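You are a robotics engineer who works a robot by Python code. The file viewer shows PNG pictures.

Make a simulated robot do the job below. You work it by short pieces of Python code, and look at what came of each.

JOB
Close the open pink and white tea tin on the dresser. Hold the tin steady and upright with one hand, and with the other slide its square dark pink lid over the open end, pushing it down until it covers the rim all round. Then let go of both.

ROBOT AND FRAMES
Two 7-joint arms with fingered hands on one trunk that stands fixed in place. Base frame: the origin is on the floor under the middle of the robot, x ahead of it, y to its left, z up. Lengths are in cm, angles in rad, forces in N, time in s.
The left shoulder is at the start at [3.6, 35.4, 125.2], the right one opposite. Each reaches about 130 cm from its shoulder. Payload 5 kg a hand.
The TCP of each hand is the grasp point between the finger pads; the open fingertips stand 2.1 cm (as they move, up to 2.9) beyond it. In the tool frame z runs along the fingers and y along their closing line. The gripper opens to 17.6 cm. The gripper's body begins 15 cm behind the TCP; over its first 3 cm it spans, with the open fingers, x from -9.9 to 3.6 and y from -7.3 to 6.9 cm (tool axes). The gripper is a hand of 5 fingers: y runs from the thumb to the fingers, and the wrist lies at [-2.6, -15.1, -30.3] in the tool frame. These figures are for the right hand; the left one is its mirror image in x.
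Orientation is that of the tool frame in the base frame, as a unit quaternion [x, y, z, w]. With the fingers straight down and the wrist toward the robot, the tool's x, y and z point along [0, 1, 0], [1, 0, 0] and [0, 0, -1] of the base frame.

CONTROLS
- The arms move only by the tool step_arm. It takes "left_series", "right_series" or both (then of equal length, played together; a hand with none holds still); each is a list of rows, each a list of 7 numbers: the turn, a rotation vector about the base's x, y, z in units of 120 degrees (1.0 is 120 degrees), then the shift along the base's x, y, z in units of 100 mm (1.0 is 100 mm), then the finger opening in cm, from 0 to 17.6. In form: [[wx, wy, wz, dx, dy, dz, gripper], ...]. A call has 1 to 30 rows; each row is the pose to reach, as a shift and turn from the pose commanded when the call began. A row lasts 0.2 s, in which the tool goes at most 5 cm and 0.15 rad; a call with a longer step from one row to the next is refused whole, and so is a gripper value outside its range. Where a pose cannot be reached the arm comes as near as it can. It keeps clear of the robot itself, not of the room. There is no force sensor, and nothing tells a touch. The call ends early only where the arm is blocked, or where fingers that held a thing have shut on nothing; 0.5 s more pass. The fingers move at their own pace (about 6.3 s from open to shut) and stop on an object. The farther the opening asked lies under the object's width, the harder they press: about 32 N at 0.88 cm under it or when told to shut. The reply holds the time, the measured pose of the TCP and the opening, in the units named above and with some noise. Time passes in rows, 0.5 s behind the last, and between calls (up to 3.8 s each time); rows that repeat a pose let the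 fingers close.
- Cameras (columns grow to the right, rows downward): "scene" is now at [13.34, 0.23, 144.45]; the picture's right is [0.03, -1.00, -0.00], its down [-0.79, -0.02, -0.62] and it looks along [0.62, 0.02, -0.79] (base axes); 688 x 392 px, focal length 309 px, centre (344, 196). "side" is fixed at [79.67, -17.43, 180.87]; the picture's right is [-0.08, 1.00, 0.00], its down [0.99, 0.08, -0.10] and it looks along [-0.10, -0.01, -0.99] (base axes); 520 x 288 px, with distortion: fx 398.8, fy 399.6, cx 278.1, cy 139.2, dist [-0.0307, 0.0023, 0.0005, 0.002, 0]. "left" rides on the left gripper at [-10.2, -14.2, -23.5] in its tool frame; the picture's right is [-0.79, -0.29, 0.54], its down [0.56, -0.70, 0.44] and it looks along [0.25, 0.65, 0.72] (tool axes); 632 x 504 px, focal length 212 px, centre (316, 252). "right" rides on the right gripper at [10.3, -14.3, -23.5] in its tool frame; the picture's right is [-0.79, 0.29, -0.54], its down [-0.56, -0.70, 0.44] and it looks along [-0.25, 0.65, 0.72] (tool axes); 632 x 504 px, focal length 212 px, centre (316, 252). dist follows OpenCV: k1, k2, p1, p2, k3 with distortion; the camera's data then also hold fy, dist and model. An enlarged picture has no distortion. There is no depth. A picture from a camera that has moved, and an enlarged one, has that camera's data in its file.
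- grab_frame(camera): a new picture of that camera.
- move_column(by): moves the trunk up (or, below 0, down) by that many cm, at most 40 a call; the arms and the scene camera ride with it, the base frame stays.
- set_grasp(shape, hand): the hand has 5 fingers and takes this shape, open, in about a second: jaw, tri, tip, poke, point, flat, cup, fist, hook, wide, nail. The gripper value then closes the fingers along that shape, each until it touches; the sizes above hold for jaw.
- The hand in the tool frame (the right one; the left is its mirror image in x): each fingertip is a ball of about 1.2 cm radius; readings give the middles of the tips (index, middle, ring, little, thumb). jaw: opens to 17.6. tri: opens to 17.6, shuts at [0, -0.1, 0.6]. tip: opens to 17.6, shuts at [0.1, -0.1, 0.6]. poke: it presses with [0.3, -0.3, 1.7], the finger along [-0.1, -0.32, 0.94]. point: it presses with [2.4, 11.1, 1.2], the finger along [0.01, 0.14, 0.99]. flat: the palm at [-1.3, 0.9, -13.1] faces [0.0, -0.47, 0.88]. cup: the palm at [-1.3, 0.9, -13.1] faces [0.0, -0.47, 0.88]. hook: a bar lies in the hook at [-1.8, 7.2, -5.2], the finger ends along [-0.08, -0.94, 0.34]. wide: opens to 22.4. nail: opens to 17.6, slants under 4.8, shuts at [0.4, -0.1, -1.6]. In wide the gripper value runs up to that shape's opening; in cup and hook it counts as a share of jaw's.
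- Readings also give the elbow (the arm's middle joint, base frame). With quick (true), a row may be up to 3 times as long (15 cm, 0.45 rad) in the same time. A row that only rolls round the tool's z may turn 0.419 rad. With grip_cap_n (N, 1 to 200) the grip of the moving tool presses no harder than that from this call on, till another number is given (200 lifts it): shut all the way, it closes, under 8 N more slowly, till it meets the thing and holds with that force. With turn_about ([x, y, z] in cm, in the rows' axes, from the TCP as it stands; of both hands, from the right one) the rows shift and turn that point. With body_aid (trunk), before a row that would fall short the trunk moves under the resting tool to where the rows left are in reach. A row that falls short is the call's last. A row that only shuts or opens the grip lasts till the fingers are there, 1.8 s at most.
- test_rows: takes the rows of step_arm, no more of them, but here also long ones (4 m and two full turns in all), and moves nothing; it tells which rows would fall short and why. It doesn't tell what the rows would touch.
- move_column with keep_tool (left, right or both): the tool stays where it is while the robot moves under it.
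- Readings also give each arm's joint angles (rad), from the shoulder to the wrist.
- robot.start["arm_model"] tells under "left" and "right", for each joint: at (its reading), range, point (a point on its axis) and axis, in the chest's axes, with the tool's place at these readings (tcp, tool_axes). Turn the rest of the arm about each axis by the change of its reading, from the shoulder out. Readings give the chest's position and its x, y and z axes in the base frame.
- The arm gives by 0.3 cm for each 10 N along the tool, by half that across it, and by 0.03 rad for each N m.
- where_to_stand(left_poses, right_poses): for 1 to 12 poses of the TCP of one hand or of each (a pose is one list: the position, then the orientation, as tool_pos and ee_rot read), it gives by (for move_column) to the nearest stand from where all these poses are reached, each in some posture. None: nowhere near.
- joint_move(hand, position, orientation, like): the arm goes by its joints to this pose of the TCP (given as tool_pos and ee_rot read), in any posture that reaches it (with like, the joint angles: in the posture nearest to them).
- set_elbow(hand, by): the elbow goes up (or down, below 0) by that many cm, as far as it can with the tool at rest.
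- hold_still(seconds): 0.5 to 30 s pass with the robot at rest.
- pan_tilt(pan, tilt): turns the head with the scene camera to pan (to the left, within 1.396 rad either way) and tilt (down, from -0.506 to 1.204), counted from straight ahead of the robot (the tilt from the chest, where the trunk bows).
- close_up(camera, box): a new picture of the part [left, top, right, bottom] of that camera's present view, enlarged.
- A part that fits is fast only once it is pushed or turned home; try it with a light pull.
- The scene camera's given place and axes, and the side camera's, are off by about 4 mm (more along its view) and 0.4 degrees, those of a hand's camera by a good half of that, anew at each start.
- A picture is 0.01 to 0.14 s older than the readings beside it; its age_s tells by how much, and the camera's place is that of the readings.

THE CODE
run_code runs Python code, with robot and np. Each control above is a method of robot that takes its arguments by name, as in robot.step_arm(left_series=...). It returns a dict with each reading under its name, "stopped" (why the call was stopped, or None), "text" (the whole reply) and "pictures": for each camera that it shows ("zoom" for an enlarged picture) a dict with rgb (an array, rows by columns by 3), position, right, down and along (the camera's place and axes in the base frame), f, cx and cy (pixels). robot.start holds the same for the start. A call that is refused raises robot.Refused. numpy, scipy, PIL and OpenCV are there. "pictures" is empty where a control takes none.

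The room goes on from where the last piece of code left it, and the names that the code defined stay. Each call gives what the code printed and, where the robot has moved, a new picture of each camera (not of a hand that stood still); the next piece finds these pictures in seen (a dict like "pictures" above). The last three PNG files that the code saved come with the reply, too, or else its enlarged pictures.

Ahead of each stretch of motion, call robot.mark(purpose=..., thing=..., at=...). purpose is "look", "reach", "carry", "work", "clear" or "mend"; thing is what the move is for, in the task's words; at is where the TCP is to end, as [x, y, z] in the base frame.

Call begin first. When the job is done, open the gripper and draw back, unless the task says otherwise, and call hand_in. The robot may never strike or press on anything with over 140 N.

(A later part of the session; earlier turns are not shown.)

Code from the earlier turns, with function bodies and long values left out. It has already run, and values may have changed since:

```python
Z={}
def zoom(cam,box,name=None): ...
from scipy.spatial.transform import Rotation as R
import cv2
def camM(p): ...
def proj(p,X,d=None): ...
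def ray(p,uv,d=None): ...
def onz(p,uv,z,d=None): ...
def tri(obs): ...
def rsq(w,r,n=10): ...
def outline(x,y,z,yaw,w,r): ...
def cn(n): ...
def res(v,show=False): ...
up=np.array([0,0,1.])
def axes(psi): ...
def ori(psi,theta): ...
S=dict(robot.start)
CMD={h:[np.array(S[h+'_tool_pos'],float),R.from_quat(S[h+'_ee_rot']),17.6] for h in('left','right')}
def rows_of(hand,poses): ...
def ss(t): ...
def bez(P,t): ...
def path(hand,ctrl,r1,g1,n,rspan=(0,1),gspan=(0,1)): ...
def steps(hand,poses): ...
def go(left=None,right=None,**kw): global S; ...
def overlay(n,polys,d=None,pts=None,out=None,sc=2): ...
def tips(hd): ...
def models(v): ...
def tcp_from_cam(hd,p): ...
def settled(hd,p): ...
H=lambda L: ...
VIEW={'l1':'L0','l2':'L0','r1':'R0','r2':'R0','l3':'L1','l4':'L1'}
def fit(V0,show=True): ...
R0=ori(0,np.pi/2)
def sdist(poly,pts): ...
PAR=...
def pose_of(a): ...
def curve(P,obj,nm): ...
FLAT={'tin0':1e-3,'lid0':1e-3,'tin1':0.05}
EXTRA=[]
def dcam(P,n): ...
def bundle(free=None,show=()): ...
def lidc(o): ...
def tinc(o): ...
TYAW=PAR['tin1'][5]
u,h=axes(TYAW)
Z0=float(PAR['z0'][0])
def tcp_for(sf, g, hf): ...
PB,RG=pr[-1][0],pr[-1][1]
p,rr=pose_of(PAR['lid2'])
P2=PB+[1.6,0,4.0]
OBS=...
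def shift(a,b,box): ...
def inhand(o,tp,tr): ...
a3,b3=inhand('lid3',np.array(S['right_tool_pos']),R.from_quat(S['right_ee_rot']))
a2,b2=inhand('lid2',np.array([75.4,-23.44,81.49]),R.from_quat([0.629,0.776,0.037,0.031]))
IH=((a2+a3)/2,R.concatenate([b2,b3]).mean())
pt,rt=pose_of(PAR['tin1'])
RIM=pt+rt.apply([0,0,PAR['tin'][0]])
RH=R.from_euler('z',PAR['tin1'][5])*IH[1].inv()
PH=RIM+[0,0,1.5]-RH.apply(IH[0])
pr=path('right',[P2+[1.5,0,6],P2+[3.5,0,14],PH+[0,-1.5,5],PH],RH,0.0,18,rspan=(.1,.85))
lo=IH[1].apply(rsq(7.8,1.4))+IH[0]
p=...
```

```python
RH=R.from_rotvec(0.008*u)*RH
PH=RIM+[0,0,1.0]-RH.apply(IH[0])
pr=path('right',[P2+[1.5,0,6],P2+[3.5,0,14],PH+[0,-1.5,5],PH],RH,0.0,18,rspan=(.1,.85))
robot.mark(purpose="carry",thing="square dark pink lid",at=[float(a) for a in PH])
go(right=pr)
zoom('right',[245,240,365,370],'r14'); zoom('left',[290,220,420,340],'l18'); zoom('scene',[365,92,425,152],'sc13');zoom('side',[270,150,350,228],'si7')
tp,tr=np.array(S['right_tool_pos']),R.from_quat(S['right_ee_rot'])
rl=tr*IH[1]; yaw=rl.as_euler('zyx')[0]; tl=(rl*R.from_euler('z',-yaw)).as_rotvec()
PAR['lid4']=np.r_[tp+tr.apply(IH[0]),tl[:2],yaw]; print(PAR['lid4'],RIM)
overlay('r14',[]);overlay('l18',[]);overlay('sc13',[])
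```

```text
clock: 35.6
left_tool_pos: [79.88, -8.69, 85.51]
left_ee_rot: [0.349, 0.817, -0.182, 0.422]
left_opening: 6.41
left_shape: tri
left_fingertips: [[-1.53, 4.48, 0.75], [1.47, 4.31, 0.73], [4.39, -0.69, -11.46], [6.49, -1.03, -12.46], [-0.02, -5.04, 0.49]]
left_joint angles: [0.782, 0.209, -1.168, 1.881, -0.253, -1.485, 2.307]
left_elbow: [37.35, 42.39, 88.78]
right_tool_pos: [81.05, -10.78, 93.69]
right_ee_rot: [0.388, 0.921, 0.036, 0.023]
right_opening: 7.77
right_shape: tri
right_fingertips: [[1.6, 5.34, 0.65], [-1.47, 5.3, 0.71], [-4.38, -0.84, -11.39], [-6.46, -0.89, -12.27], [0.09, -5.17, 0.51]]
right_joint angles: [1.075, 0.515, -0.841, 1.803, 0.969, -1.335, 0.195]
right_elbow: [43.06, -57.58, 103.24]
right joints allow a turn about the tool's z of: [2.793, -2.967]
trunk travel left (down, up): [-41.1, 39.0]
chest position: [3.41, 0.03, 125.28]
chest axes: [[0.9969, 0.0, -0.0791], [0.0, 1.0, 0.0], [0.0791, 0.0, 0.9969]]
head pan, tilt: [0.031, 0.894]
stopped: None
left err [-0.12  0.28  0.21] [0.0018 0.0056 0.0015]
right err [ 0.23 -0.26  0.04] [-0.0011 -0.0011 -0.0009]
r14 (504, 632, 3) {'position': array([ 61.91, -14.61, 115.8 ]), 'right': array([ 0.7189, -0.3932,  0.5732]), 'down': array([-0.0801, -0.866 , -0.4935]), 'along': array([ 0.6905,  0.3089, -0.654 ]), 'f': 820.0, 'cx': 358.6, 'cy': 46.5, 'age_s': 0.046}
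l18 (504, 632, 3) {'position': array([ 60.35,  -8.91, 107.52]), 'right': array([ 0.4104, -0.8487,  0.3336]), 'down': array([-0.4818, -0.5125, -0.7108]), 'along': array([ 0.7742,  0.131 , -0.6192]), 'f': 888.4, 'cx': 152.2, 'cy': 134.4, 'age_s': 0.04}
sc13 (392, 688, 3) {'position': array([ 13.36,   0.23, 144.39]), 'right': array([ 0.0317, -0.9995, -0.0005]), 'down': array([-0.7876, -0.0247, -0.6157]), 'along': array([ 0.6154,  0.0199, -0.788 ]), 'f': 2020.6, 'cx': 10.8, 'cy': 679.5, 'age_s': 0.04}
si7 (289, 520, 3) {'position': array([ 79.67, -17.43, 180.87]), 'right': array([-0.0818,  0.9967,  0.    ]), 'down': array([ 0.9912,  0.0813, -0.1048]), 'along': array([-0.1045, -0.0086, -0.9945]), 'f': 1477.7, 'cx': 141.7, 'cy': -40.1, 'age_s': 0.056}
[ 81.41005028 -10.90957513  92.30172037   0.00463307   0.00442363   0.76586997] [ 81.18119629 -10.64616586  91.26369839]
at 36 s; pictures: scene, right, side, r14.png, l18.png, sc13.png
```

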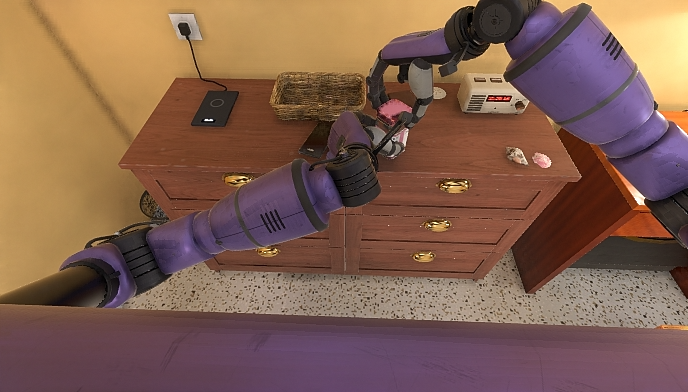

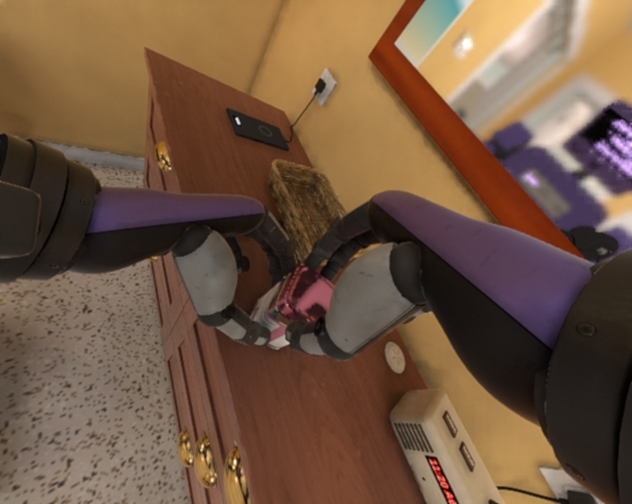

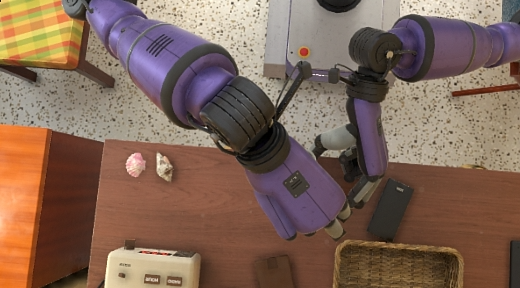

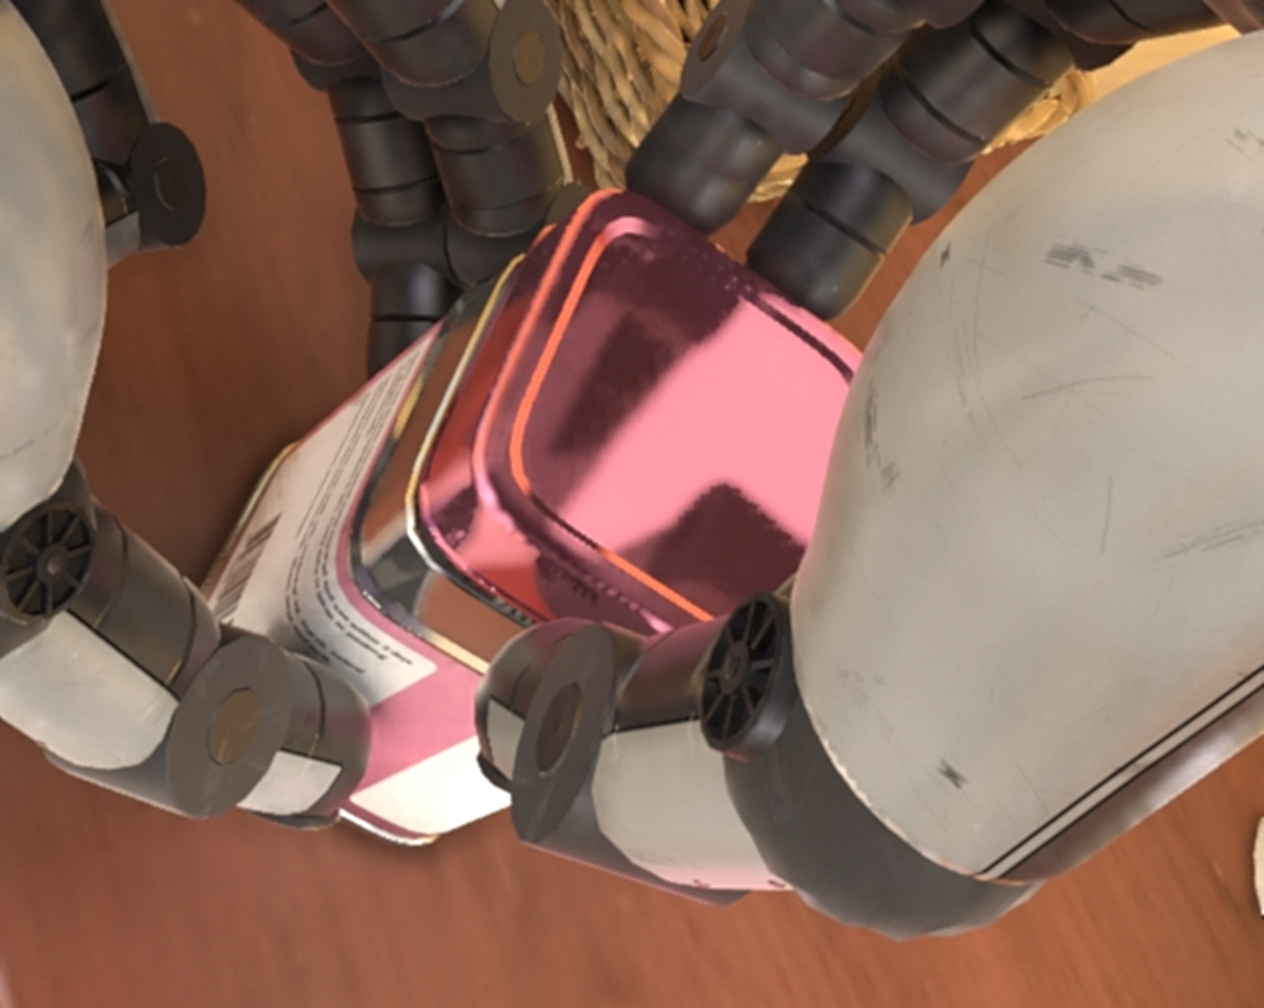

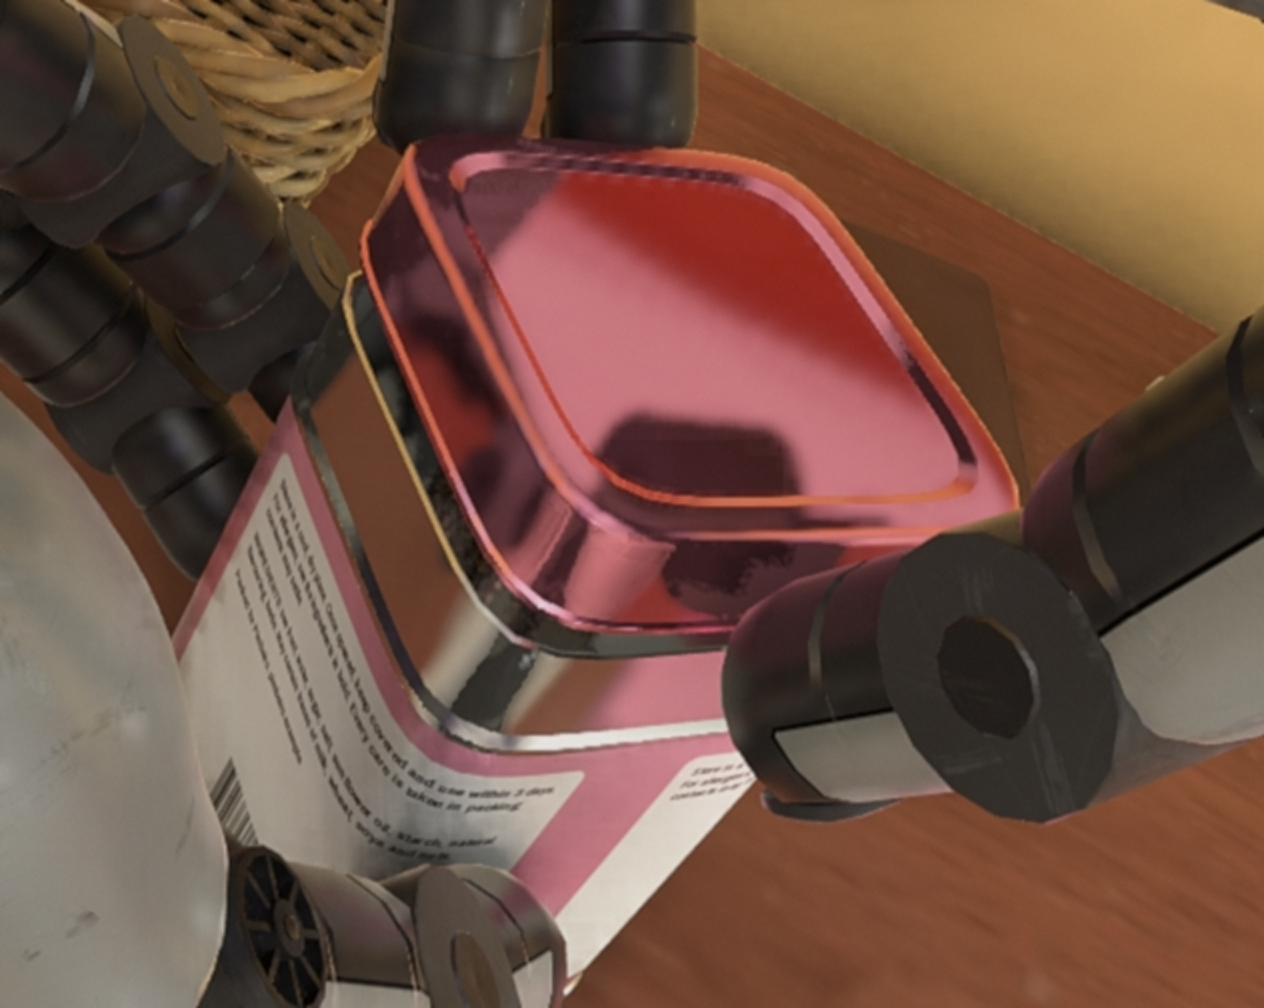

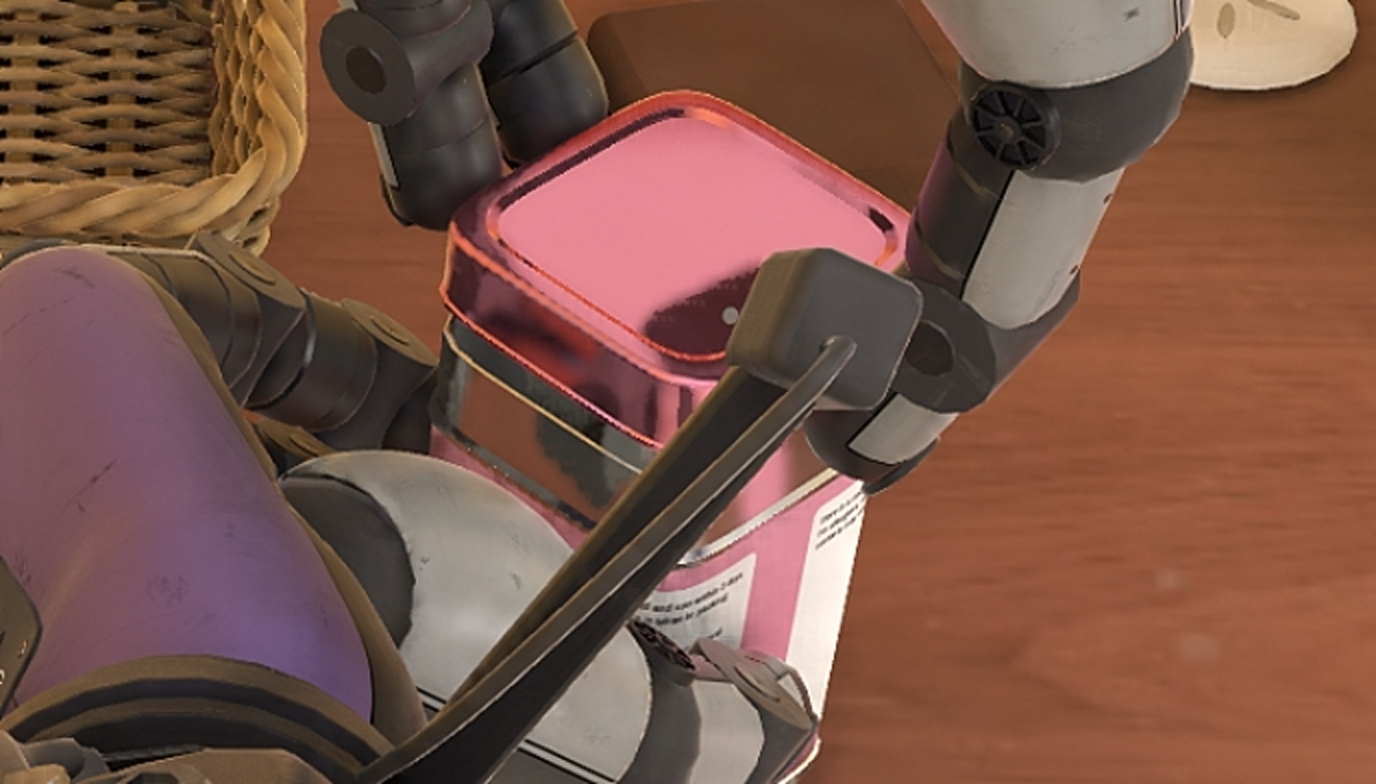

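```python
OBS+=[('r14','lid4','lt',H([(610,188),(590,199),(720,249),(840,334),(860,351),(553,255),(516,335),(482,420),(476,490),(504,530),(580,584),(640,623)])),
('r14','lid4','lb',H([(535,239),(501,300),(466,375),(432,455),(420,510),(438,552),(490,592),(535,621)])),
('r14','tin1','rim',H([(505,270),(480,320),(450,385),(420,455),(405,500),(408,535),(430,565),(470,593),(520,625)])),
('r14','tin1','bead',H([(442,320),(415,385),(385,450),(352,525),(352,570),(380,610),(430,643),(478,673)])),
('r14','tin1','base',H([(282,452),(255,493),(225,550),(205,590),(345,818),(385,839),(420,845)])),
('l18','lid4','lt',H([(430,139),(480,135),(560,140),(640,145),(720,151),(780,170),(825,205),(880,280),(940,365),(995,445),(1018,490),(900,541),(800,542),(700,543),(630,542),(580,515),(545,475),(495,378),(450,280),(410,195),(403,160)])),
('l18','lid4','lb',H([(366,225),(360,255),(380,315),(415,410),(450,495),(485,565),(530,608),(580,630),(640,635),(720,633)])),
('l18','tin1','rim',H([(348,277),(342,303),(365,370),(400,452),(435,540),(470,598),(515,642),(570,658),(640,656),(715,651)])),
('l18','tin1','bead',H([(290,390),(320,475),(355,575),(395,675),(440,730),(500,752),(600,747),(715,735)])),
('sc13','lid4','lt',H([(685,90),(640,100),(580,136),(520,170),(465,205),(449,230),(470,258),(540,305),(610,353),(660,379),(700,385),(730,100),(790,135),(850,173),(900,206)])),
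('sc13','lid4','lb',H([(441,290),(455,315),(510,354),(570,396),(630,437),(655,449)])),
('sc13','tin1','rim',H([(443,335),(460,360),(520,399),(580,440),(635,474)])),
('sc13','tin1','bead',H([(429,410),(445,440),(510,485),(575,528),(700,563),(760,531),(820,493)])),
]
VIEW.update(r14='R5',l18='L4',sc13='S4')
bundle(free=['lid4','R5','L4','S4'],show=('r14','l18','sc13'))
def rel(o,t='tin1'):
    pt,rt=pose_of(PAR[t]); p,rr=pose_of(PAR[o]); d=rt.inv().apply(p-pt)-[0,0,PAR['tin'][0]]
    print('lid rel. rim (u,-h,up)',np.round(d,3),'rot',np.round((rt.inv()*rr).as_rotvec(),4)); return d
rel('lid4')
PAR_keep={k:v.copy() for k,v in PAR.items()}
bundle(); rel('lid4')
a4,b4=inhand('lid4',tp,tr); print(a4,(R0*b4).as_rotvec())
overlay('l18',lidc('lid4')+tinc('tin1')[:2],dcam(PAR,'l18'))
```

```text
r14 lid4 lt [ 1.  -1.2  0.6  0.5  0.1  0.6  0.5 -1.9 -0.4 -0.5  1.1  1.6]
r14 lid4 lb [-0.6  0.3 -0.2 -2.3  0.3  0.9  0.4  0.9]
r14 tin1 rim [ 0.2  0.6  0.6 -0.3 -0.6  0.6 -1.2 -1.  -0. ]
r14 tin1 bead [ 1.7 -0.2 -0.7 -0.6  1.   0.3  0.7  1.6]
r14 tin1 base [ 1.6  0.5  0.3 -0.3 -2.  -2.1 -0.8]
l18 lid4 lt [-1.4 -0.1  0.4  0.9  1.  -0.1 -0.6 -0.3 -0.1 -0.5 -0.6 -0.  -1.5 -2.9 -0.1 -0.5 -1.2 -0.2 -0.8 -0.8  0. ]
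l18 lid4 lb [-0.1 -1.2  0.1  2.6  3.2  2.4  1.5  0.4  0.7  2.2]
l18 tin1 rim [ 0.9 -1.9 -1.3 -1.1  0.3 -2.9 -1.9 -2.  -0.9 -0.2]
l18 tin1 bead [-0.5 -0.7  1.2  1.2  2.   0.4  1.3  1.6]
sc13 lid4 lt [ 0.1  0.1 -0.4  0.  -0.5  1.9  0.6  0.6  1.  -1.4 -2.9  0.6  1.3  0.9  0.1]
sc13 lid4 lb [ 0.6 -0.5 -0.7 -0.3 -0.3 -1.1]
sc13 tin1 rim [ 0.7 -0.6 -1.2 -0.7 -1.5]
sc13 tin1 bead [0.9 2.3 2.5 2.1 0.5 2.2 3.1]
lid4 [ 81.198 -10.802  92.268  -0.012  -0.011   0.747] +- [0.046 0.017 0.044 0.004 0.004 0.006]
R5 [ 0.025 -0.023 -0.01   0.003 -0.     0.001] +- [0.05  0.051 0.076 0.002 0.002 0.002]
L4 [ 0.156  0.051 -0.009 -0.    -0.001  0.001] +- [0.044 0.046 0.063 0.002 0.002 0.002]
S4 [ 0.011 -0.006  0.08  -0.001  0.    -0.   ] +- [0.086 0.086 0.096 0.001 0.001 0.002]
lid rel. rim (u,-h,up) [-0.1   -0.131  1.003] rot [-0.0097 -0.0025 -0.0202]
tin [11.285  7.275  1.309  7.498  9.4    7.564] +- [0.038 0.022 0.021 0.036 0.04  0.033]
lid [1.637 7.536 1.339 7.737] +- [0.017 0.021 0.017 0.026]
z0 [80.004] +- [0.126]
tin0 [ 81.265 -10.494  80.004  -0.     -0.      0.76 ] +- [0.107 0.048 0.126 0.    0.    0.004]
tin1 [ 81.17  -10.708  79.988  -0.005  -0.001   0.768] +- [0.111 0.051 0.125 0.002 0.003 0.003]
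lid0 [ 82.001 -24.106  80.004  -0.      0.      0.001] +- [0.107 0.06  0.126 0.    0.    0.003]
scene [-0.003  0.151  0.539  0.004  0.002  0.002] +- [0.184 0.168 0.207 0.002 0.002 0.002]
side [-0.294 -0.203  0.48  -0.003  0.003  0.004] +- [0.215 0.238 0.228 0.003 0.002 0.003]
left [ 0.001 -0.129 -0.057 -0.002  0.002 -0.005] +- [0.075 0.072 0.121 0.001 0.002 0.002]
right [ 0.032 -0.095  0.003  0.002  0.001  0.005] +- [0.075 0.075 0.121 0.002 0.002 0.002]
L0 [-0.064 -0.005 -0.11  -0.003 -0.002  0.001] +- [0.076 0.079 0.075 0.002 0.001 0.001]
L2 [-0.027 -0.016  0.041  0.     0.002 -0.001] +- [0.052 0.053 0.055 0.001 0.001 0.001]
R0 [ 0.003 -0.034 -0.021 -0.003  0.     0.002] +- [0.083 0.079 0.08  0.001 0.002 0.002]
R1 [-0.1    0.029  0.022  0.    -0.    -0.   ] +- [0.059 0.061 0.065 0.001 0.002 0.002]
L1 [-0.023 -0.053  0.042  0.002  0.001 -0.001] +- [0.059 0.059 0.062 0.001 0.002 0.001]
lid1 [ 78.736 -22.769  80.004   0.     -0.      0.074] +- [0.102 0.059 0.126 0.    0.    0.004]
R2 [ 0.04   0.003 -0.063  0.001 -0.     0.   ] +- [0.069 0.07  0.07  0.002 0.002 0.002]
R1b [-0.  0. -0.  0.  0. -0.] +- [0.1   0.1   0.1   0.002 0.002 0.002]
lid2 [ 75.609 -23.801  80.117   0.016  -0.008   0.198] +- [0.103 0.068 0.133 0.007 0.006 0.006]
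R3 [ 0.096  0.014  0.081  0.    -0.001  0.   ] +- [0.065 0.066 0.089 0.002 0.002 0.002]
lid3 [ 77.26  -23.87   84.074   0.021  -0.003   0.205] +- [0.119 0.07  0.133 0.007 0.005 0.007]
L3 [-0.014 -0.002  0.034  0.001  0.001 -0.001] +- [0.054 0.055 0.057 0.001 0.001 0.001]
R4 [-0.033 -0.037  0.011 -0.     0.001 -0.   ] +- [0.065 0.066 0.089 0.002 0.002 0.002]
lid4 [ 81.183 -10.803  92.237  -0.012  -0.011   0.747] +- [0.114 0.051 0.115 0.004 0.004 0.006]
R5 [ 0.004 -0.006 -0.03   0.002 -0.     0.001] +- [0.066 0.071 0.081 0.002 0.002 0.002]
L4 [ 0.128  0.036 -0.013 -0.    -0.001  0.001] +- [0.06  0.062 0.073 0.002 0.002 0.002]
S4 [ 0.016 -0.009  0.066 -0.    -0.    -0.   ] +- [0.087 0.086 0.096 0.001 0.001 0.002]
lid rel. rim (u,-h,up) [-0.095 -0.131  0.963] rot [-0.0117 -0.0028 -0.0218]
[-0.08796126 -0.04344052  1.45603348] [-0.00289557  0.08476073 -0.02612771]
at 36 s; pictures: l18.png
```

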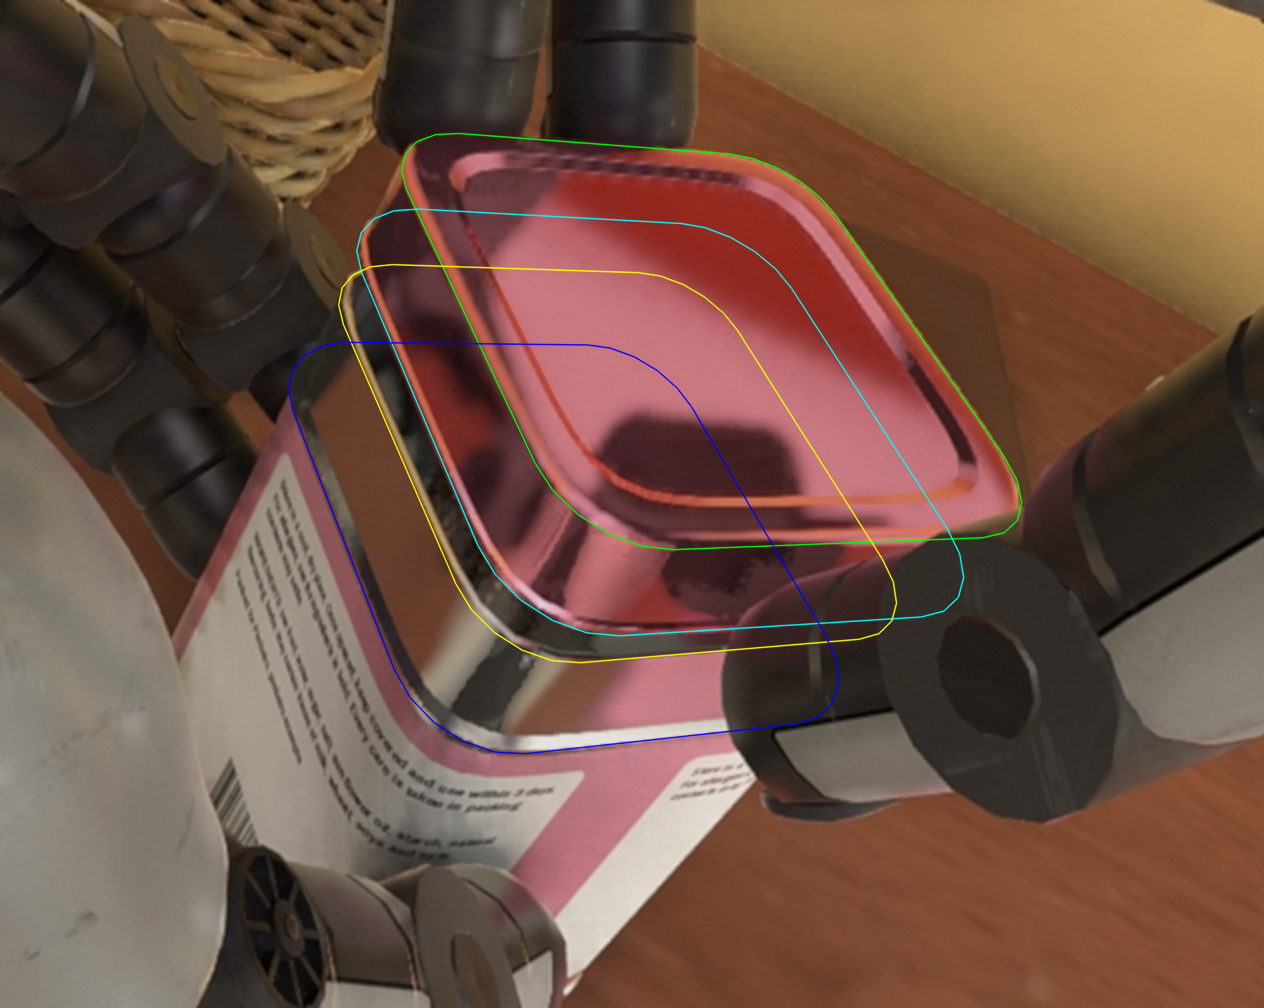

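```python
def lidmove(du,dh,dz,rot=(0,0,0)):
    # new TCP command that shifts the lid's centre and turns about it (rot about u,-h,up)
    p,r_,g=CMD['right']; c=p+r_.apply(IH[0]); dR=R.from_rotvec(rot[0]*u-rot[1]*h+rot[2]*up)
    return c+du*u+dh*h+dz*up-(dR*r_).apply(IH[0]),dR*r_
P3,R3=lidmove(0.09,-0.13,-0.7,(0.011,0.0,0.019))
robot.mark(purpose="carry",thing="square dark pink lid",at=[float(a) for a in P3])
tp4,tr4=tp,tr
go(right=path('right',[P3],R3,0.0,4))
tp,tr=np.array(S['right_tool_pos']),R.from_quat(S['right_ee_rot'])
print('moved u,h,z',(tp-tp4)@u,(tp-tp4)@h,(tp-tp4)[2],(R.from_euler('z',-TYAW).apply((tr*tr4.inv()).as_rotvec())))
zoom('right',[245,240,365,370],'r15'); zoom('left',[290,220,420,340],'l19'); zoom('scene',[365,92,425,152],'sc14')
overlay('r15',[]);overlay('l19',[]);overlay('sc14',[])
```

```text
clock: 36.8
left_tool_pos: [79.88, -8.69, 85.51]
left_ee_rot: [0.349, 0.817, -0.182, 0.422]
left_opening: 6.41
left_shape: tri
left_fingertips: [[-1.53, 4.48, 0.75], [1.47, 4.31, 0.73], [4.39, -0.69, -11.46], [6.49, -1.03, -12.46], [-0.02, -5.04, 0.49]]
left_joint angles: [0.782, 0.209, -1.168, 1.881, -0.253, -1.485, 2.307]
left_elbow: [37.35, 42.39, 88.78]
right_tool_pos: [80.84, -10.47, 92.88]
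right_ee_rot: [0.382, 0.923, 0.038, 0.017]
right_opening: 7.77
right_shape: tri
right_fingertips: [[1.6, 5.34, 0.65], [-1.47, 5.3, 0.71], [-4.38, -0.84, -11.39], [-6.46, -0.89, -12.27], [0.09, -5.17, 0.51]]
right_joint angles: [1.066, 0.513, -0.84, 1.791, 0.984, -1.323, 0.175]
right_elbow: [42.74, -57.49, 103.04]
right joints allow a turn about the tool's z of: [2.793, -2.967]
trunk travel left (down, up): [-41.1, 39.0]
chest position: [3.41, 0.03, 125.28]
chest axes: [[0.9969, 0.0, -0.0791], [0.0, 1.0, 0.0], [0.0791, 0.0, 0.9969]]
head pan, tilt: [0.031, 0.894]
stopped: None
left err [-0.12  0.28  0.21] [0.0018 0.0056 0.0015]
right err [ 0.03 -0.09 -0.08] [-0.0012  0.0004 -0.0068]
moved u,h,z 0.06365274522510762 -0.368982828903059 -0.8100000000000023 [0.01205735 0.00110796 0.01312689]
r15 (504, 632, 3) {'position': array([ 62.11, -14.8 , 115.17]), 'right': array([ 0.7299, -0.3864,  0.5639]), 'down': array([-0.073 , -0.8642, -0.4978]), 'along': array([ 0.6796,  0.3221, -0.659 ]), 'f': 820.0, 'cx': 358.6, 'cy': 46.5, 'age_s': 0.03}
l19 (504, 632, 3) {'position': array([ 60.35,  -8.9 , 107.52]), 'right': array([ 0.4101, -0.8488,  0.3336]), 'down': array([-0.4819, -0.5124, -0.7108]), 'along': array([ 0.7742,  0.1307, -0.6192]), 'f': 888.4, 'cx': 152.2, 'cy': 134.4, 'age_s': 0.024}
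sc14 (392, 688, 3) {'position': array([ 13.35,   0.23, 144.39]), 'right': array([ 0.0317, -0.9995, -0.0005]), 'down': array([-0.7876, -0.0247, -0.6158]), 'along': array([ 0.6154,  0.0199, -0.7879]), 'f': 2020.6, 'cx': 10.8, 'cy': 679.5, 'age_s': 0.024}
at 37 s; pictures: scene, right, side, r15.png, l19.png, sc14.png
```

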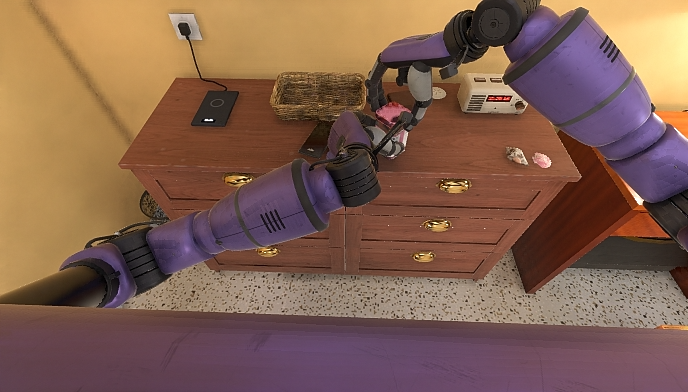

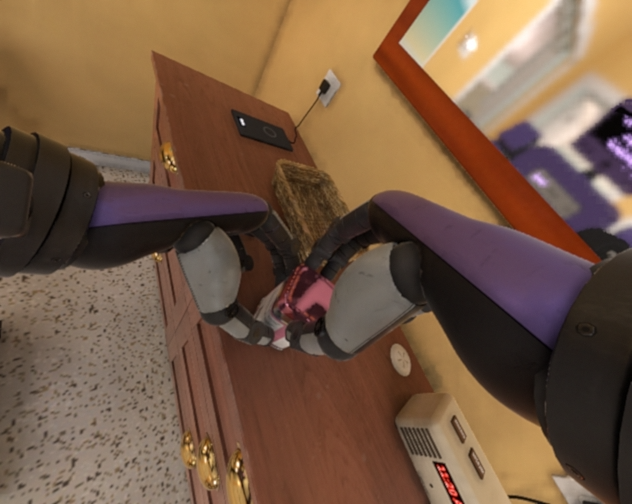

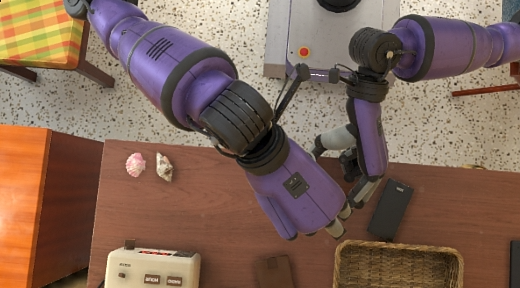

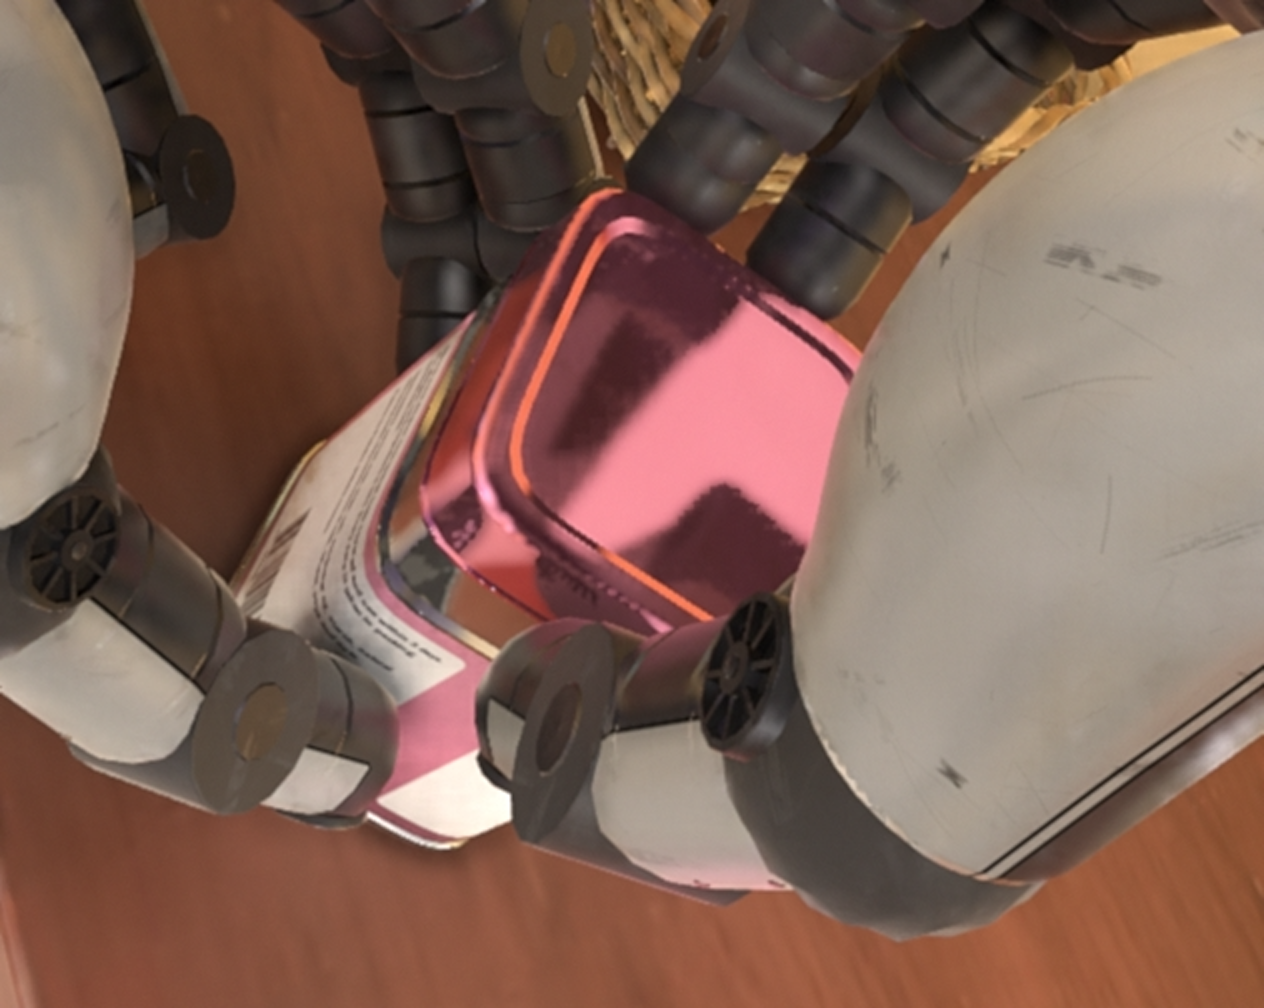

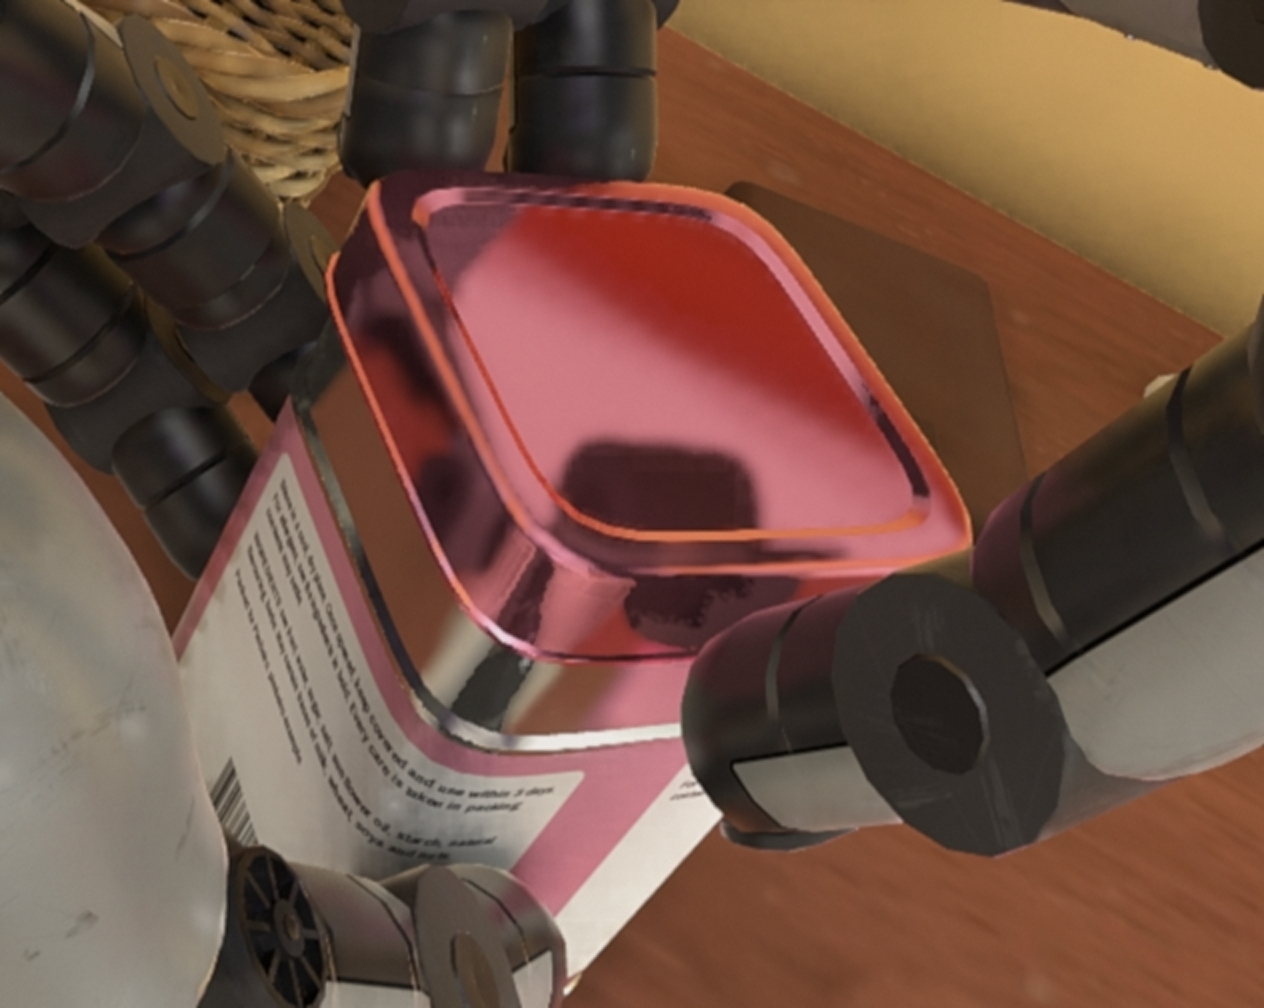

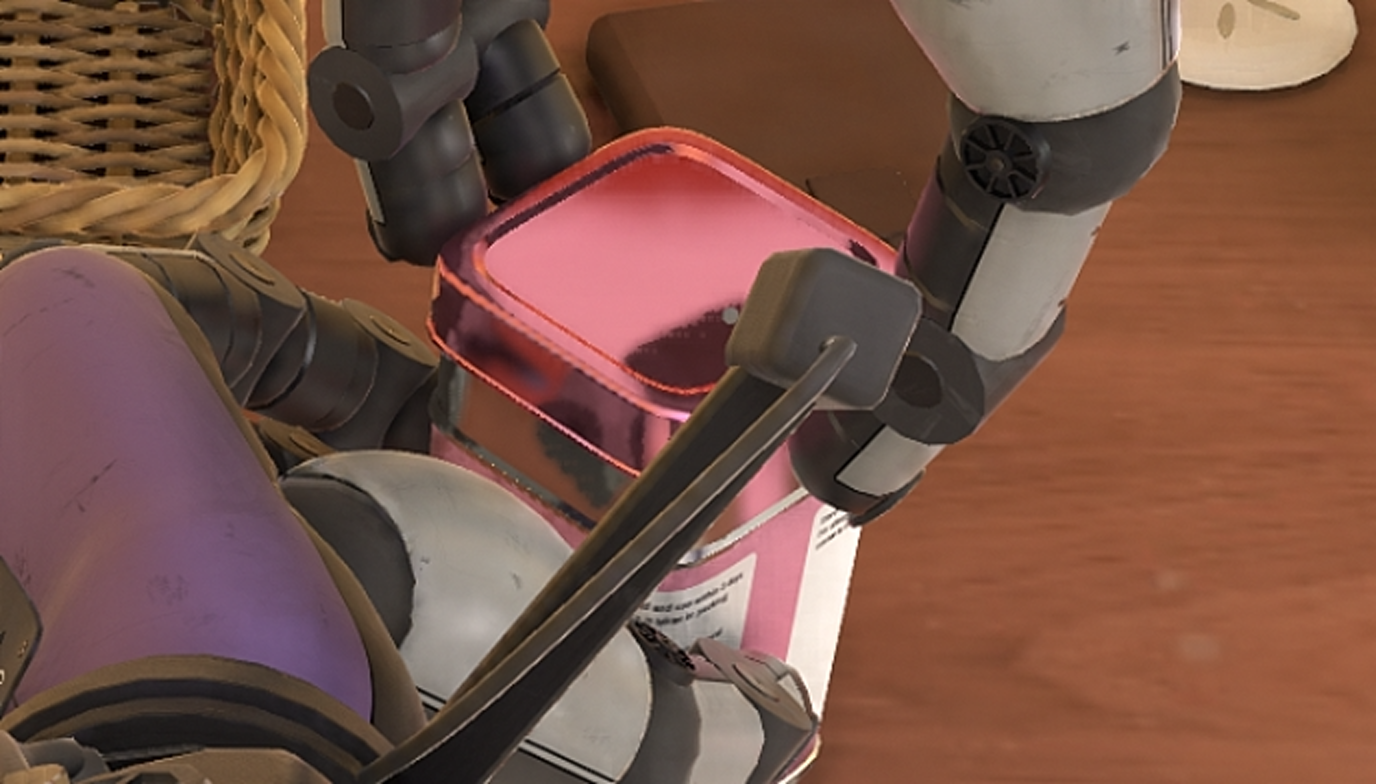

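```python
def same(src,dst,obj,nm,newobj=None):
    return [(dst,newobj or o,m,p) for n,o,m,p in OBS if n==src and o==obj and m==nm]
OBS+=same('r14','r15','lid4','lt','lid5')+same('r14','r15','lid4','lb','lid5')+same('l18','l19','tin1','rim')+same('l18','l19','tin1','bead')+same('sc13','sc14','tin1','rim')+same('sc13','sc14','tin1','bead')
OBS+=[('r15','tin1','bead',H([(472,314),(443,381),(413,446),(379,522),(379,567),(407,607),(455,639),(492,660)])),
('r15','tin1','base',H([(309,450),(282,491),(252,548),(232,588),(372,820),(412,842),(447,849)])),
('l19','lid5','lt',H([(395,173),(445,169),(520,174),(600,179),(680,185),(740,204),(785,240),(838,313),(897,398),(950,477),(972,525),(850,573),(750,574),(660,576),(592,576),(541,547),(508,507),(459,410),(415,312),(376,229),(368,195)])),
('l19','lid5','lb',H([(333,255),(326,285),(346,347),(380,440),(414,525),(448,594),(492,637),(541,660),(600,665),(680,663)])),
('sc14','lid5','lt',H([(668,126),(625,135),(565,171),(505,204),(452,238),(436,263),(457,291),(527,339),(597,388),(647,413),(680,419),(712,137),(772,172),(832,210),(885,245)])),
('sc14','lid5','lb',H([(428,323),(442,348),(497,388),(557,430),(617,470),(635,479)]))]
VIEW.update(r15='R6',l19='L5',sc14='S5')
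PAR['lid5']=PAR['lid4']+[0,0,-.8,0,0,0]
bundle(free=['lid5','R6','L5','S5'],show=('r15','l19','sc14')); d5=rel('lid5')
```

```text
r15 lid5 lt [ 0.9 -1.   0.2  0.6  0.2  1.2  0.9 -1.8 -0.2 -0.2  1.1  1.3]
r15 lid5 lb [-0.2  0.6 -0.1 -2.4  0.1  0.7  0.2  0.6]
l19 tin1 rim [ 1.  -1.5 -0.7 -0.4  1.1 -2.1 -1.2 -1.7 -0.6  0. ]
l19 tin1 bead [-0.6 -0.8  1.2  1.2  1.8  0.   0.9  1.2]
sc14 tin1 rim [ 0.4 -0.9 -1.3 -0.6 -1.3]
sc14 tin1 bead [ 0.6  1.4  1.7  1.5 -0.1  1.7  2.6]
r15 tin1 bead [ 1.4 -0.2 -0.8 -0.6  1.2  0.3  0.5  0.1]
r15 tin1 base [ 1.5  0.4 -0.  -0.7 -2.2 -2.1 -0.4]
l19 lid5 lt [-1.3 -0.4 -0.1  0.3  0.3 -0.7 -0.9 -0.2  0.3  0.  -0.1  0.5 -1.3 -2.4  0.5 -0.7 -1.5 -0.5 -1.  -0.6  0.6]
l19 lid5 lb [ 0.9 -1.3 -0.3  1.9  2.6  1.5  0.2 -0.3  0.3  2. ]
sc14 lid5 lt [ 0.7  0.4 -0.3  0.5 -0.3  1.6  0.4  1.2  2.4 -0.1 -1.5  0.7  1.2  0.5 -0.7]
sc14 lid5 lb [ 0.1 -1.4 -0.9 -0.1 -0.2 -0.7]
lid5 [ 81.065 -10.575  91.483  -0.002   0.003   0.757] +- [0.05  0.017 0.046 0.004 0.004 0.006]
R6 [ 0.014 -0.043 -0.035  0.003  0.     0.   ] +- [0.053 0.052 0.076 0.002 0.002 0.002]
L5 [ 0.114  0.054  0.002 -0.001 -0.001  0.001] +- [0.044 0.046 0.064 0.002 0.002 0.002]
S5 [ 0.018 -0.024  0.047 -0.    -0.     0.   ] +- [0.086 0.086 0.096 0.001 0.001 0.002]
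lid rel. rim (u,-h,up) [-0.019  0.118  0.211] rot [ 0.0047  0.0005 -0.0116]
at 37 s; pictures: none, as the robot has not moved
```

```python
P4,R4=lidmove(0.02,0.11,-0.58,(-0.002,0,0.007))
PEND=P4-[0,0,1.3]
robot.mark(purpose="work",thing="square dark pink lid",at=[float(a) for a in PEND])
tp5,tr5=tp,tr
p0=CMD['right'][0]
pr=[(np.r_[p0[:2]+(P4-p0)[:2]*a,p0[2]+(P4-p0)[2]*b],R4,0.0) for a,b in((.8,.05),(1,.2),(1,.5),(1,.8),(1,1))]
go(right=pr)
tp,tr=np.array(S['right_tool_pos']),R.from_quat(S['right_ee_rot'])
print('moved u,h,z',(tp-tp5)@u,(tp-tp5)@h,(tp-tp5)[2],(R.from_euler('z',-TYAW).apply((tr*tr5.inv()).as_rotvec())))
zoom('right',[245,240,365,370],'r16'); zoom('left',[290,220,420,340],'l20'); zoom('scene',[365,92,425,152],'sc15')
print('lid in hand',shift('r15','r16',(235,110,400,300)),'lid in left',shift('l19','l20',(190,80,470,300)),'tin',shift('l19','l20',(110,240,200,400)))
overlay('r16',[]);overlay('l20',[]);overlay('sc15',[])
```

```text
clock: 38.1
left_tool_pos: [79.88, -8.69, 85.51]
left_ee_rot: [0.349, 0.817, -0.182, 0.422]
left_opening: 6.41
left_shape: tri
left_fingertips: [[-1.53, 4.48, 0.75], [1.47, 4.31, 0.73], [4.39, -0.69, -11.46], [6.49, -1.03, -12.46], [-0.02, -5.04, 0.49]]
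left_joint angles: [0.782, 0.209, -1.168, 1.881, -0.253, -1.485, 2.307]
left_elbow: [37.35, 42.39, 88.78]
right_tool_pos: [80.91, -10.52, 92.43]
right_ee_rot: [0.378, 0.925, 0.037, 0.016]
right_opening: 7.72
right_shape: tri
right_fingertips: [[1.47, 5.27, 0.74], [-1.47, 5.3, 0.71], [-4.38, -0.84, -11.39], [-6.46, -0.89, -12.27], [0.0, -5.08, 0.51]]
right_joint angles: [1.059, 0.515, -0.84, 1.785, 0.99, -1.314, 0.161]
right_elbow: [42.61, -57.67, 102.99]
right joints allow a turn about the tool's z of: [2.793, -2.967]
trunk travel left (down, up): [-41.1, 39.0]
chest position: [3.4, 0.03, 125.28]
chest axes: [[0.9969, 0.0, -0.079], [0.0, 1.0, 0.0], [0.079, 0.0, 0.9969]]
head pan, tilt: [0.031, 0.894]
stopped: None
left err [-0.12  0.28  0.21] [0.0018 0.0056 0.0015]
right err [ 0.02 -0.07  0.05] [-0.0011  0.0042 -0.0048]
moved u,h,z 0.015765297987985684 0.08456627802705374 -0.44999999999998863 [0.00065918 0.00266091 0.00895529]
r16 (504, 632, 3) {'position': array([ 62.11, -15.07, 114.61]), 'right': array([ 0.7326, -0.3807,  0.5642]), 'down': array([-0.0645, -0.864 , -0.4993]), 'along': array([ 0.6777,  0.3293, -0.6575]), 'f': 820.0, 'cx': 358.6, 'cy': 46.5, 'age_s': 0.047}
l20 (504, 632, 3) {'position': array([ 60.35,  -8.9 , 107.52]), 'right': array([ 0.4101, -0.8489,  0.3335]), 'down': array([-0.4819, -0.5123, -0.7108]), 'along': array([ 0.7743,  0.1307, -0.6192]), 'f': 888.4, 'cx': 152.2, 'cy': 134.4, 'age_s': 0.042}
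sc15 (392, 688, 3) {'position': array([ 13.35,   0.23, 144.39]), 'right': array([ 0.0317, -0.9995, -0.0005]), 'down': array([-0.7875, -0.0247, -0.6158]), 'along': array([ 0.6155,  0.0199, -0.7879]), 'f': 2020.6, 'cx': 10.8, 'cy': 679.5, 'age_s': 0.042}
lid in hand [0.83 1.12] lid in left [-5.34 12.54] tin [0.02 0.04]
at 38 s; pictures: scene, right, side, r16.png, l20.png, sc15.png
```

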